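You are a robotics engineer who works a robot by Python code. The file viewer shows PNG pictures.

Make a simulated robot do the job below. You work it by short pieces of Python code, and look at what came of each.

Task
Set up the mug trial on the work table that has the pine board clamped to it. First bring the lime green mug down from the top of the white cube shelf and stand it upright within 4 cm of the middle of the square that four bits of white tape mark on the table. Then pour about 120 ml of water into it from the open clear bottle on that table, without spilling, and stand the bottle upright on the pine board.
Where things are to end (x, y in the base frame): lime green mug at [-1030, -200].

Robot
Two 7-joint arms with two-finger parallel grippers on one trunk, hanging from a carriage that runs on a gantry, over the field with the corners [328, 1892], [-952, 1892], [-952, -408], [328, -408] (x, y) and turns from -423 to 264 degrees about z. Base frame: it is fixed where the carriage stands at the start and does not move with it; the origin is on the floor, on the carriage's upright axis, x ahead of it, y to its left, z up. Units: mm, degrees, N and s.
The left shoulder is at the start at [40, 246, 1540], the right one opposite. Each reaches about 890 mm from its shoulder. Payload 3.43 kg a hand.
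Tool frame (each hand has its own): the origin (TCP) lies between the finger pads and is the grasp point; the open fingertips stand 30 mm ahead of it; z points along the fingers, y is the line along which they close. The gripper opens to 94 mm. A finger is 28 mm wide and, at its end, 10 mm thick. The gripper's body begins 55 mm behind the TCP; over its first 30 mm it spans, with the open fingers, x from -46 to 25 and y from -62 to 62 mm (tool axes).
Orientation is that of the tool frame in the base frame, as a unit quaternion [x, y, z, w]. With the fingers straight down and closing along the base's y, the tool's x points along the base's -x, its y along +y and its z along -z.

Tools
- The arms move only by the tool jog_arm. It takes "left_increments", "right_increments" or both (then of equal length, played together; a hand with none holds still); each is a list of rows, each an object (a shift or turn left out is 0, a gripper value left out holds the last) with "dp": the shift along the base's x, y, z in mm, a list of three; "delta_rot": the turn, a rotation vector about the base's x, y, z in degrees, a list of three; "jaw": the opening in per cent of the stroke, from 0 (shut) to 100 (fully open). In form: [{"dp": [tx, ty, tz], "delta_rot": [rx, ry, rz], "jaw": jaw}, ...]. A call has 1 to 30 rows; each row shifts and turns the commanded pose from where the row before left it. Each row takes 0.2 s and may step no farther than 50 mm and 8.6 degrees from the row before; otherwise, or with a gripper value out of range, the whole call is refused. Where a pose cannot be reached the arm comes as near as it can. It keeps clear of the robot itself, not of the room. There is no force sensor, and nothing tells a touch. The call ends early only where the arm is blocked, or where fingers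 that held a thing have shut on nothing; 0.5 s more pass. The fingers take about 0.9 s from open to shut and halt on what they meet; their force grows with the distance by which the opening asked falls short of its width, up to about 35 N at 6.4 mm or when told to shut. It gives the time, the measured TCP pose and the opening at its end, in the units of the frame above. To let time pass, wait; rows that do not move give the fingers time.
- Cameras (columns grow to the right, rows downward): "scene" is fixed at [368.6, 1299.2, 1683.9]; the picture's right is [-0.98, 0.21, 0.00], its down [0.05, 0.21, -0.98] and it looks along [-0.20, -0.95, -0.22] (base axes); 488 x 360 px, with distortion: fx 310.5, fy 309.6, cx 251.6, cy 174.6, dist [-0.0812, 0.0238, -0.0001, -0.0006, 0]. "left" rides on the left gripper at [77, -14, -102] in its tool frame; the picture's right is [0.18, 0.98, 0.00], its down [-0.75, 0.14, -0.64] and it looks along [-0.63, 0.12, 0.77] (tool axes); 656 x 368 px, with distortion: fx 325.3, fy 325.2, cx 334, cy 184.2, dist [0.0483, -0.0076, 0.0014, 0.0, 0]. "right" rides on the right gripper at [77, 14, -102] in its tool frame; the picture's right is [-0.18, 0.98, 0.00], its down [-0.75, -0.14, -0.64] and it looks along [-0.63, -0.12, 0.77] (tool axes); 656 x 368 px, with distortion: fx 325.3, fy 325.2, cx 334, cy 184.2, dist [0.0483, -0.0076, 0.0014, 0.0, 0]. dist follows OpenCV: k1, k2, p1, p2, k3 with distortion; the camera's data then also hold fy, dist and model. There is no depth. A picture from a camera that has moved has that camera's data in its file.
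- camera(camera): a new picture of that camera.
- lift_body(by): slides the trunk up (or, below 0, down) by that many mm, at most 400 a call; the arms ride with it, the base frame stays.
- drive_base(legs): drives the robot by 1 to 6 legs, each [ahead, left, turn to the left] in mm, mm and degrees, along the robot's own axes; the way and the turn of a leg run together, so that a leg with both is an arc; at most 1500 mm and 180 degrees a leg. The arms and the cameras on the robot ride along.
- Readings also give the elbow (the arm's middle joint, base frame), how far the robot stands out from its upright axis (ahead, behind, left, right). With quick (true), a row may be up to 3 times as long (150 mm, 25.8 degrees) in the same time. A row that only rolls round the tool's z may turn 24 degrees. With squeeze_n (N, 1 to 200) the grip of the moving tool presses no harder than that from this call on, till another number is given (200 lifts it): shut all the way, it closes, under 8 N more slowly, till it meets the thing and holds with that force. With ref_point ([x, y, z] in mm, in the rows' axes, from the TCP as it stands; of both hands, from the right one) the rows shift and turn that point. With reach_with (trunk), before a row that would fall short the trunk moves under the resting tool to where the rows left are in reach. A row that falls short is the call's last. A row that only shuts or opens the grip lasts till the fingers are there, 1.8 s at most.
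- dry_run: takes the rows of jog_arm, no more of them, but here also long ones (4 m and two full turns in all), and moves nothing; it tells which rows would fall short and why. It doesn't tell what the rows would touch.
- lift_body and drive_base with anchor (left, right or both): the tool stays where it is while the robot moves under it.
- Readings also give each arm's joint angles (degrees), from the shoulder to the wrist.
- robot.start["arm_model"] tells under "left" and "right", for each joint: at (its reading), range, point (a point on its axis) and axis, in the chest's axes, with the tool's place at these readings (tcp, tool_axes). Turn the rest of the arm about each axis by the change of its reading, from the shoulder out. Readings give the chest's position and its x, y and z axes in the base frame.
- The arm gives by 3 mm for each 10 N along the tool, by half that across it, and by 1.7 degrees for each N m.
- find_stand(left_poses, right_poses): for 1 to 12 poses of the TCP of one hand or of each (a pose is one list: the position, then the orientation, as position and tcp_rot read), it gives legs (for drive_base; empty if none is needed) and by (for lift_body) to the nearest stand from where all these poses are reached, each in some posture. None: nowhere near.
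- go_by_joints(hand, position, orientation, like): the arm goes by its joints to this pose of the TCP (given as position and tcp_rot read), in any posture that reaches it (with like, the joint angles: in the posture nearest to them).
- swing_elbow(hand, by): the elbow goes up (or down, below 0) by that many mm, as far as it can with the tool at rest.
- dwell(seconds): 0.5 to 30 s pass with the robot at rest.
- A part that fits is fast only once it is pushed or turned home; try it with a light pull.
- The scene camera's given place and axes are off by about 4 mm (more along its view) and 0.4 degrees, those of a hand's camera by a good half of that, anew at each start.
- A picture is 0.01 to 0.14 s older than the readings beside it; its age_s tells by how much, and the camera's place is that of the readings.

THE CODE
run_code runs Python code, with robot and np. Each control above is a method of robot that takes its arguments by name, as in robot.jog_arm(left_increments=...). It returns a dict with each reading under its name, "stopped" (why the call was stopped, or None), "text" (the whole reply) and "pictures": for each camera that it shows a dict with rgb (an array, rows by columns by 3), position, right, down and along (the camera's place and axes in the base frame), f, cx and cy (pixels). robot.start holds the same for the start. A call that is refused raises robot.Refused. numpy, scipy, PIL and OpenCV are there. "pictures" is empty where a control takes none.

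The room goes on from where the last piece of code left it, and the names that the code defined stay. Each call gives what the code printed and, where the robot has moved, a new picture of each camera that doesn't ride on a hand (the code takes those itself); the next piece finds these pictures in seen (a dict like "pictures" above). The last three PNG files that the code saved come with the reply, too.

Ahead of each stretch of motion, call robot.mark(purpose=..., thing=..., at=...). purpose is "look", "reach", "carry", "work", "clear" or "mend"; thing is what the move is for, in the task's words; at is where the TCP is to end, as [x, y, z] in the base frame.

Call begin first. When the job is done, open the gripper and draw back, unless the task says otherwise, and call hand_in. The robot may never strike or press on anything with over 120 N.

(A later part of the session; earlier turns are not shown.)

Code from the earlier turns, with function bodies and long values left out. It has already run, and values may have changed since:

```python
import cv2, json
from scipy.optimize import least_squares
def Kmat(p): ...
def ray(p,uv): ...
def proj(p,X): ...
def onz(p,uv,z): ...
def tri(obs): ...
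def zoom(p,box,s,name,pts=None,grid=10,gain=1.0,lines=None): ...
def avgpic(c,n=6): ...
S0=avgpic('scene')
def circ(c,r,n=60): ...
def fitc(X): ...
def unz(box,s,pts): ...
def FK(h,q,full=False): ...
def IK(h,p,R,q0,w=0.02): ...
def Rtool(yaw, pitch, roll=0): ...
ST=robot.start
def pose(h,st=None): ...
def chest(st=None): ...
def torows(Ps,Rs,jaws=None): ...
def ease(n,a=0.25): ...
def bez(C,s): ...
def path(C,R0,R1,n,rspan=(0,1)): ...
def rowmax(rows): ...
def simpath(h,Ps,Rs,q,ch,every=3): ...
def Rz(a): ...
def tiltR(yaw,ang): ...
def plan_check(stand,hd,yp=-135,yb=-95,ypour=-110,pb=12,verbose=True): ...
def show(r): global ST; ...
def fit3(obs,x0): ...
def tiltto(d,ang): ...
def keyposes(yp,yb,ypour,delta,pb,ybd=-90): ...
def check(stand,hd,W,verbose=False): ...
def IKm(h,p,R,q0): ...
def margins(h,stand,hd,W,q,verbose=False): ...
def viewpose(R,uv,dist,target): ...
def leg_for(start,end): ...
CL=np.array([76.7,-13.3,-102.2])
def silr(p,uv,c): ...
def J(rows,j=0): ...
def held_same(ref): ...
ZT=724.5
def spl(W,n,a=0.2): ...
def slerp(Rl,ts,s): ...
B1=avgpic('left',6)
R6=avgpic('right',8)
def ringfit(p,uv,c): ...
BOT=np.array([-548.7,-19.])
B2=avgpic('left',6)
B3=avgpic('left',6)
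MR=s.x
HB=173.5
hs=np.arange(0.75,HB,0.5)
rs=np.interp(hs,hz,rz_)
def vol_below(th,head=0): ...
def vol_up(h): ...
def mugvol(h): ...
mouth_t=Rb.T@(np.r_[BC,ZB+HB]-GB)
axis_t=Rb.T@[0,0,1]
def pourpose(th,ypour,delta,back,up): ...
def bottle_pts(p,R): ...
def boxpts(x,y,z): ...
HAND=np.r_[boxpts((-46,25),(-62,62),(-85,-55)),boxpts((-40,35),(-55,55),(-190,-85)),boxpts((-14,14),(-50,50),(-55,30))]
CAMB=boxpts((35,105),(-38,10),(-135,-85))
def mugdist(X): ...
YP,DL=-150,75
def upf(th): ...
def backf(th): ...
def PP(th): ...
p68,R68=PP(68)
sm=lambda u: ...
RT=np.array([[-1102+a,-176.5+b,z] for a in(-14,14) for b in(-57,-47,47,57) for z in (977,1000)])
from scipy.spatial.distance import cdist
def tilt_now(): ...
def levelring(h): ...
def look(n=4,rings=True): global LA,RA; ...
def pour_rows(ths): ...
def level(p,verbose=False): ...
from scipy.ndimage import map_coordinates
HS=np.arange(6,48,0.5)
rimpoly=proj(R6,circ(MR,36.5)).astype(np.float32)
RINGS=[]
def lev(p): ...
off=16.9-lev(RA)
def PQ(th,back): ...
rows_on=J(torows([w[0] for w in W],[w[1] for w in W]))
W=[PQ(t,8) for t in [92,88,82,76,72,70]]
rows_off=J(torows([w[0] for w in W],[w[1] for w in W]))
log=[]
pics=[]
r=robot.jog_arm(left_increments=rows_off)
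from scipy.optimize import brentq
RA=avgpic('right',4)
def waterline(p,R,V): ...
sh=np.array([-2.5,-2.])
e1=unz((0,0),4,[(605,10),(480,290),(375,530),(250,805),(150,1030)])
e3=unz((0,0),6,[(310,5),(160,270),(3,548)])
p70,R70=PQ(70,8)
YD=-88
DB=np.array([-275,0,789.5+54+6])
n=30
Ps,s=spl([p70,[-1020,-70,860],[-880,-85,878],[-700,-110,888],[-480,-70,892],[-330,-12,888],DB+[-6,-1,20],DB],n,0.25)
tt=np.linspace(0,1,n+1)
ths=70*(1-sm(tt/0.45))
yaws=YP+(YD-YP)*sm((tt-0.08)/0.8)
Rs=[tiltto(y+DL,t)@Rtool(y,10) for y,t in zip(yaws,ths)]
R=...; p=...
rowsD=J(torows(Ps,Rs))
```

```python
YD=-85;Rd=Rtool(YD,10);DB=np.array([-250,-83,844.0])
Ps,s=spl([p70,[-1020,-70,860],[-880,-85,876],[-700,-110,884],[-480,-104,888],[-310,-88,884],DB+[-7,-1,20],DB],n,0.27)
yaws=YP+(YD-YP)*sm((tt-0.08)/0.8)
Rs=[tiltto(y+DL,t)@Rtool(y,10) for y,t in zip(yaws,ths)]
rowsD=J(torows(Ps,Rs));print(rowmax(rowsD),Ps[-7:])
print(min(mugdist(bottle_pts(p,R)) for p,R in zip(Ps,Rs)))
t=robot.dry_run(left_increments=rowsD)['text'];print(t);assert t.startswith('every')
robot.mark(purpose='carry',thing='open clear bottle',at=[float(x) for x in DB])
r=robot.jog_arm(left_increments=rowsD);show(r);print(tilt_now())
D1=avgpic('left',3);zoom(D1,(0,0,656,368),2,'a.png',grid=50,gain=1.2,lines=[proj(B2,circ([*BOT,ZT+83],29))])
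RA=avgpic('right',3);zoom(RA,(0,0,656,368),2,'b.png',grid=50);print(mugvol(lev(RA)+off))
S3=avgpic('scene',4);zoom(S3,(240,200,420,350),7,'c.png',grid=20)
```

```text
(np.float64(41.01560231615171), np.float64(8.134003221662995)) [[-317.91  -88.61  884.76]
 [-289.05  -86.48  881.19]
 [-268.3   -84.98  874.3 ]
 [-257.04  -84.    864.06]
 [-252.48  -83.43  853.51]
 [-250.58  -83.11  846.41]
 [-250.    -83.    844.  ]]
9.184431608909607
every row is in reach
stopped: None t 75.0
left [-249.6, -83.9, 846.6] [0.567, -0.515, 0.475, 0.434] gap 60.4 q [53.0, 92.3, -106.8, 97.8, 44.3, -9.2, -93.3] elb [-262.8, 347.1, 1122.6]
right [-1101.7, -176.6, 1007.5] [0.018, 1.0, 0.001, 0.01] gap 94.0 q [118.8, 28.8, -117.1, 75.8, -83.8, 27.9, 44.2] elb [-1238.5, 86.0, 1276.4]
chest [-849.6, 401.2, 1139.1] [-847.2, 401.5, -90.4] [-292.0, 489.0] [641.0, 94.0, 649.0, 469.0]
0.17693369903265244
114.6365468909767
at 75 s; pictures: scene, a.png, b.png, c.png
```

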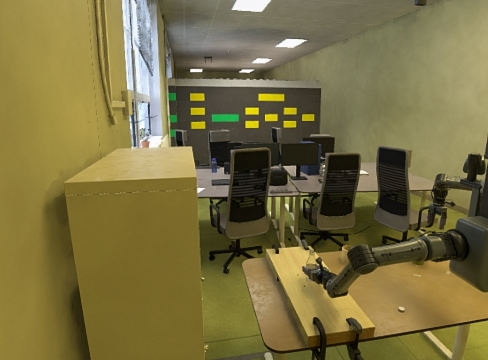

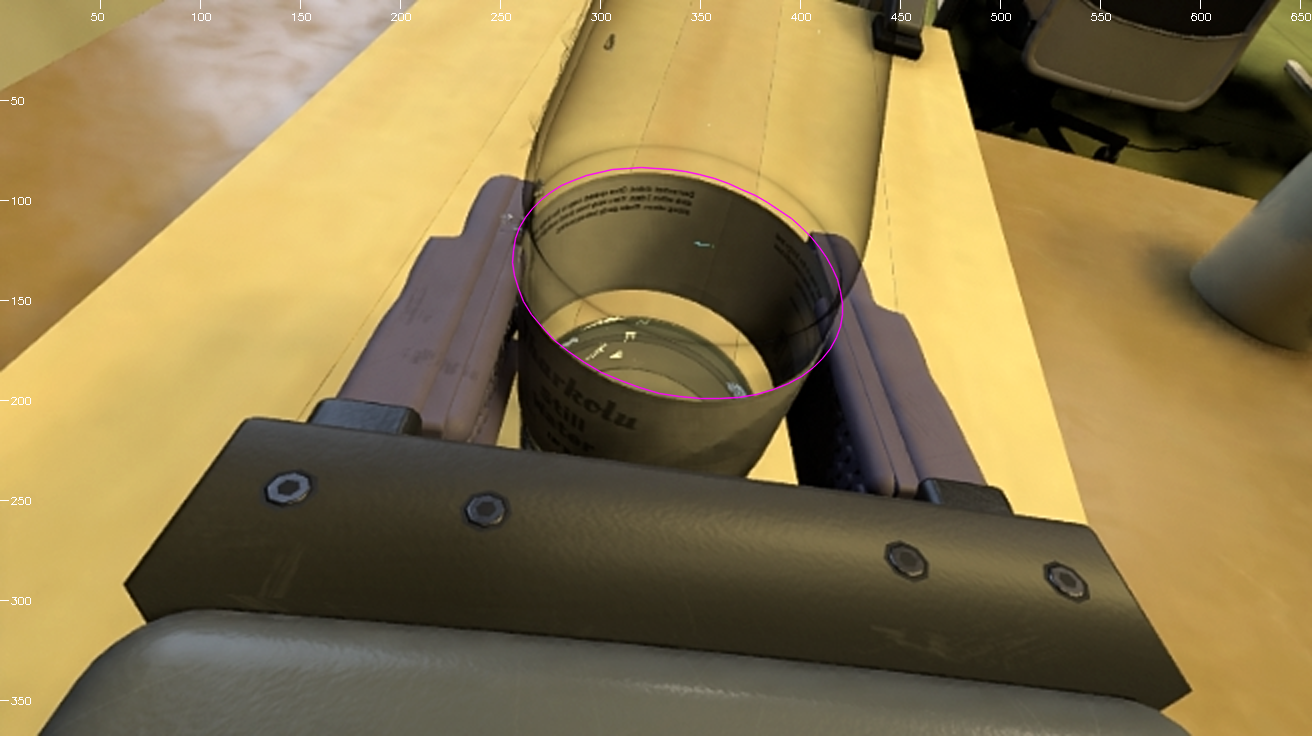

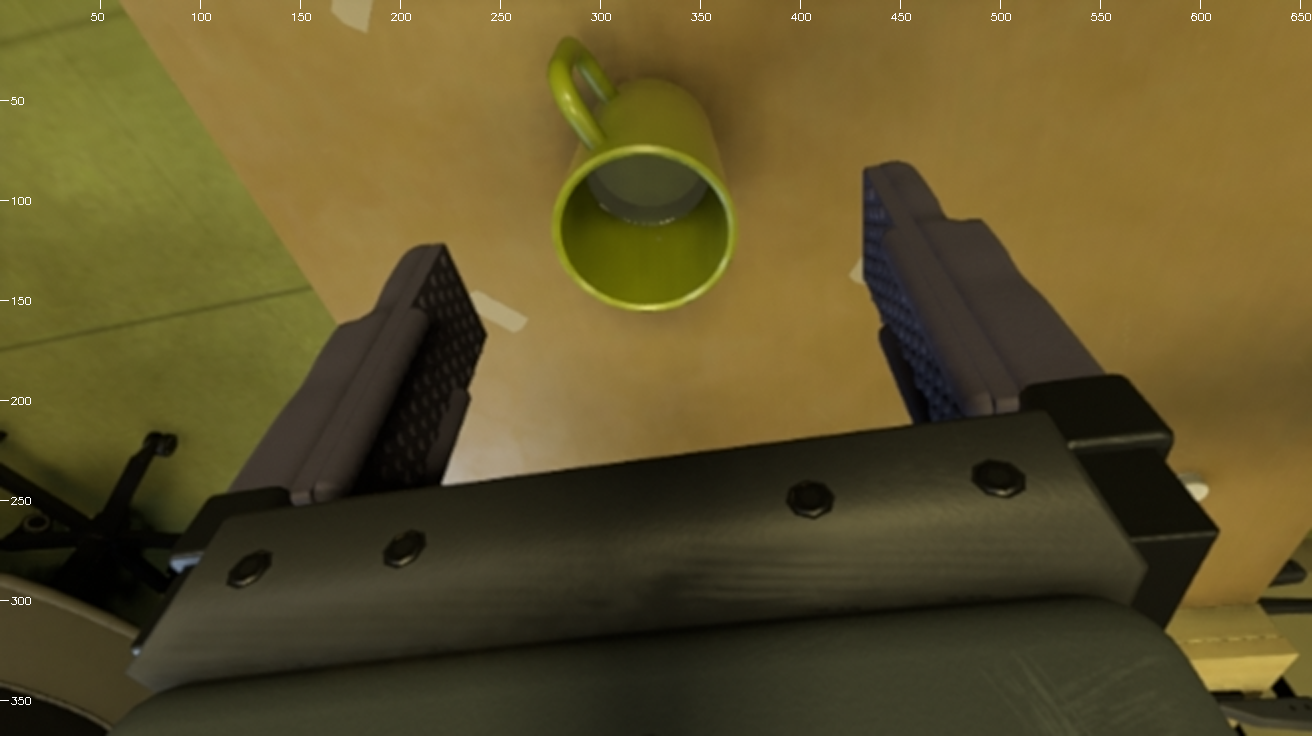

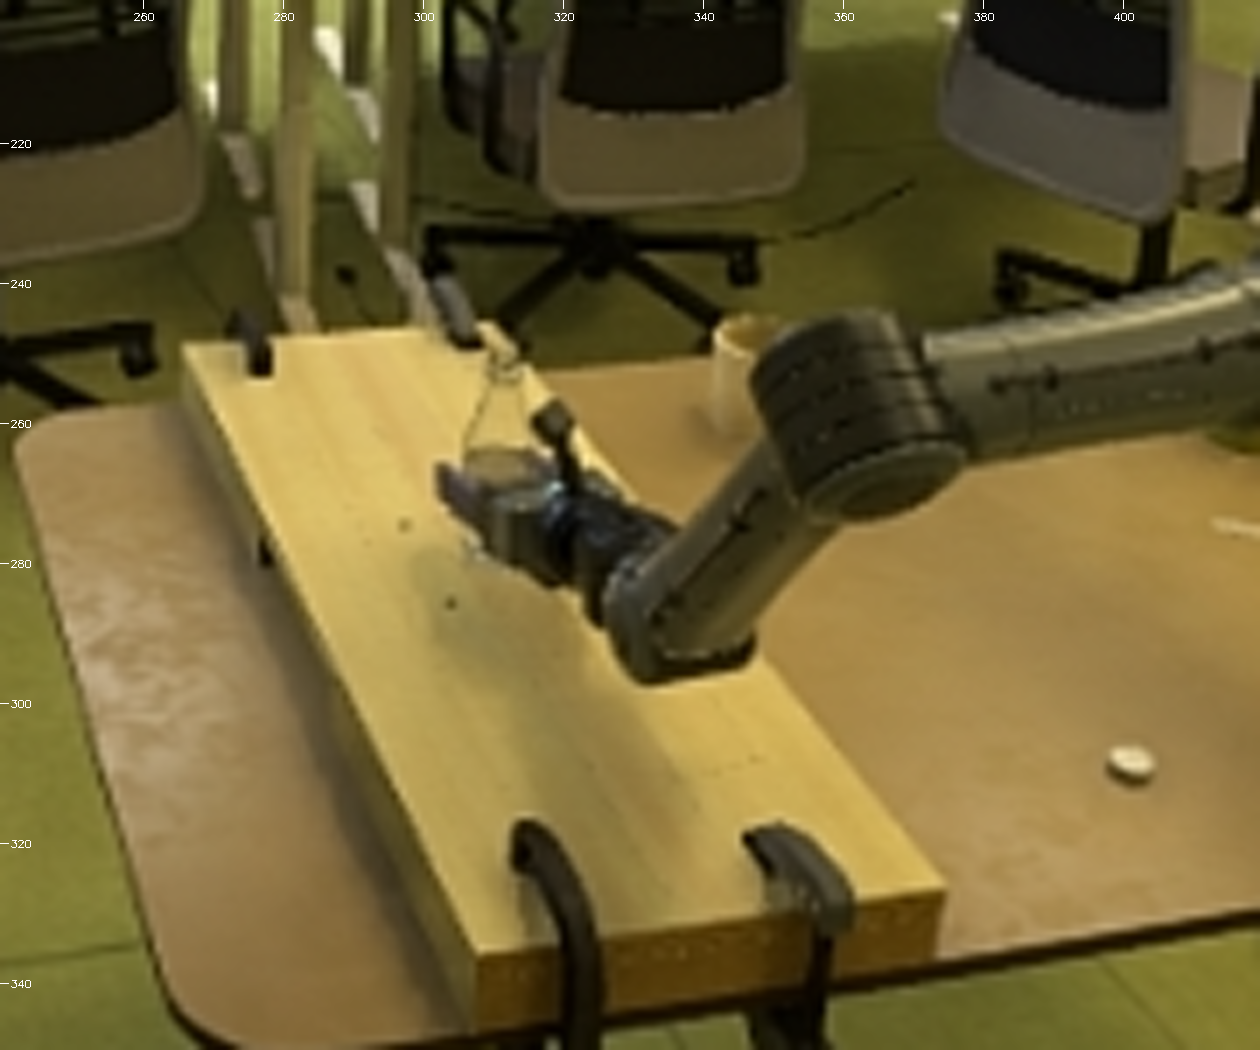

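```python
ed=np.array([(976,130),(1020,288),(1080,510)])/2-.25
zb=brentq(lambda z:(lambda X:np.mean(X[:,0]-(-394.1+0.0355*(X[:,1]+194.6))))(onz(D1,ed,z)),740,810)
hcam=D1['position'][2]-zb;h0=B2['position'][2]-721.8;print('board z',zb,'camera over board',hcam,'camera over table at the grasp',h0)
pD=D1['position']-Rd@CL;cD=(pD+Rd@mouth_t)[:2]
wl=np.array([(565,342),(620,318),(680,330),(730,365),(752,393)])/2-.25
s=least_squares(lambda x:np.linalg.norm(onz(D1,wl,x[0])[:,:2]-cD,axis=1)-28.9,[815]);hw=s.x[0]-(pD[2]-66.3);print('water height',hw,'poured',vol_up(82.5)-vol_up(hw))
assert hcam-h0<4
end=DB-115*Rd[:,2]+[0,0,55]
Ps,Rs=path([DB,DB-70*Rd[:,2],end],Rd,Rd,8)
rows=[{'jaw':100}]+J(torows(Ps,Rs),100)
t=robot.dry_run(left_increments=rows)['text'];print(t);assert t.startswith('every')
robot.mark(purpose='clear',thing='open clear bottle',at=[float(x) for x in end])
r=robot.jog_arm(left_increments=rows);show(r)
D2=avgpic('left',3);zoom(D2,(0,0,656,368),2,'a.png',grid=50)
RA=avgpic('right',4);zoom(RA,(230,0,450,200),5,'b.png',grid=20);level(RA,True)
S3=avgpic('scene',4);zoom(S3,(240,200,488,350),5,'c.png',grid=20)
```

```text
board z 780.9953345171318 camera over board 157.90466548286815 camera over table at the grasp 160.0
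water height 37.74824728646047 poured 117.61365673523063
every row is in reach
stopped: None t 77.8
left [-259.8, 30.6, 918.7] [0.567, -0.516, 0.474, 0.433] gap 93.8 q [50.1, 114.4, -108.5, 118.6, 47.2, -3.8, -98.0] elb [-281.7, 448.2, 1203.5]
right [-1101.9, -176.5, 1007.5] [0.018, 1.0, 0.001, 0.01] gap 94.0 q [118.8, 28.8, -117.1, 75.8, -83.8, 27.9, 44.2] elb [-1238.5, 86.0, 1276.4]
chest [-849.0, 399.7, 1138.5] [-847.2, 401.5, -90.4] [-292.0, 489.0] [641.0, 127.0, 655.0, 469.0]
rim 74.33 153.38 {96: 39, 97: 39, 98: 39, 99: 39, 100: 40, 101: 40, 102: 40, 103: 36, 104: 34, 105: 34, 106: 34, 107: 34, 108: 33, 109: 32, 110: 38, 111: 55, 112: 47, 113: 20, 114: 7, 115: 4, 116: 3, 117: 3, 118: 4, 119: 5}
at 78 s; pictures: scene, a.png, b.png, c.png
```

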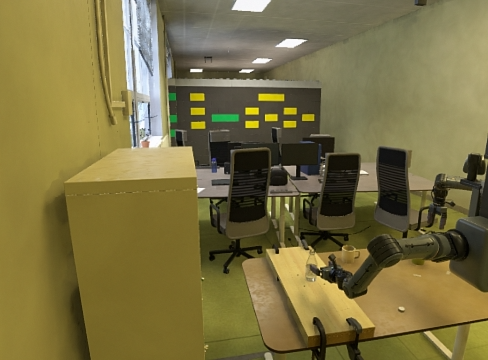

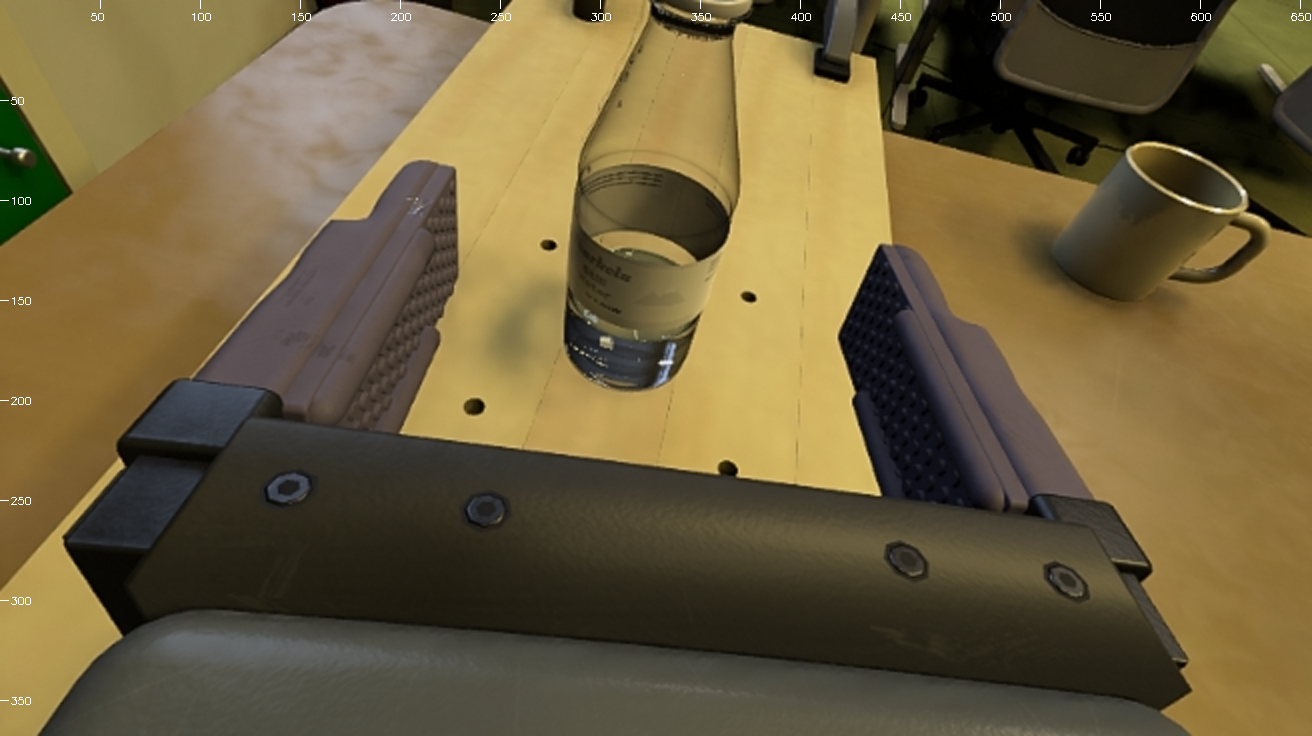

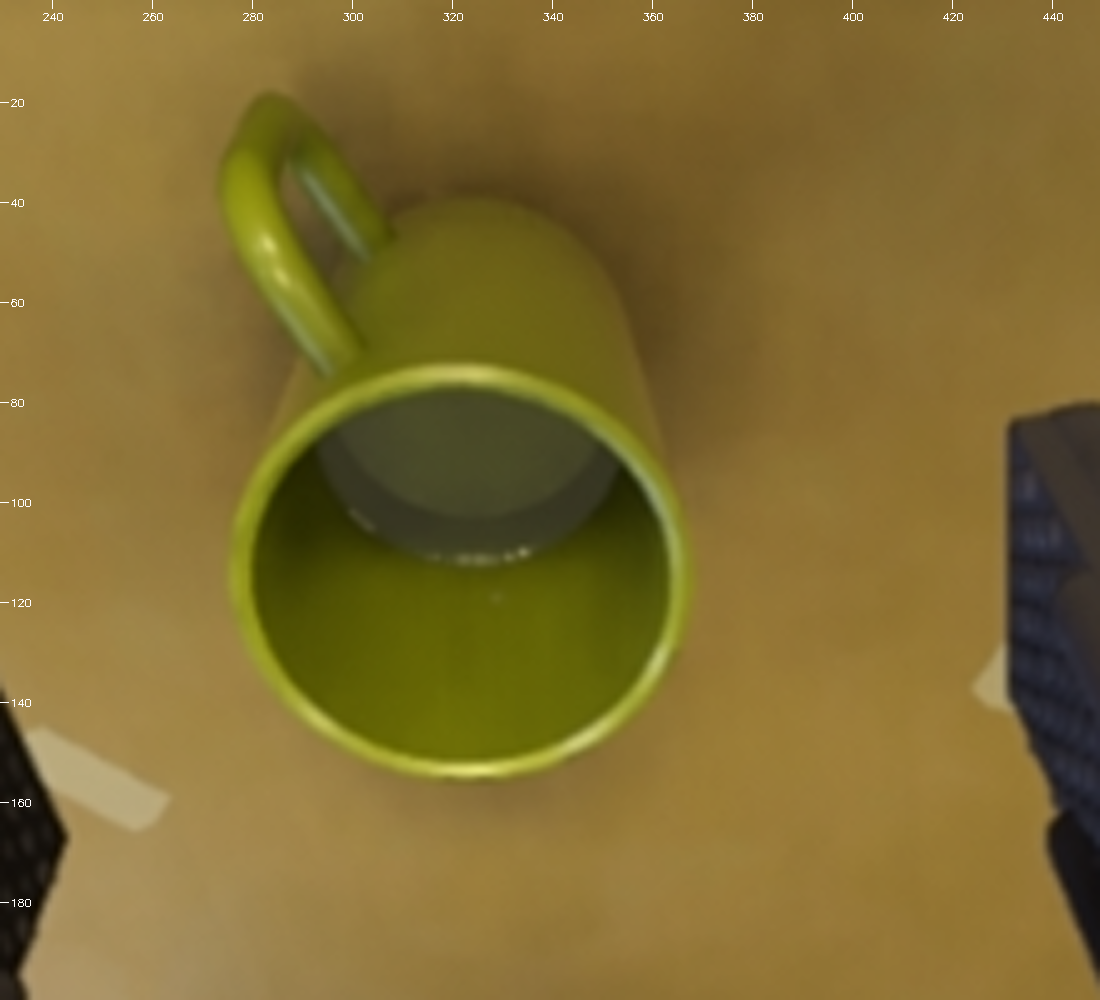

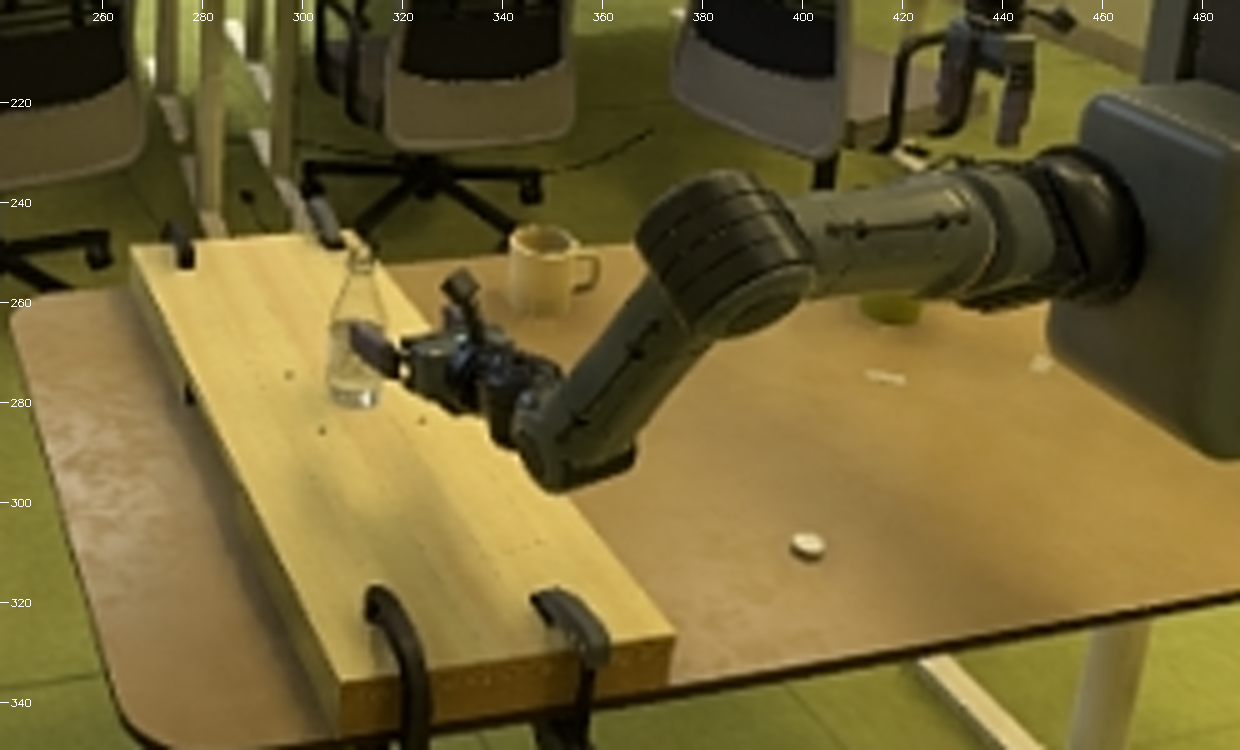

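Request:
hand_in()

```text
Handed in.
```

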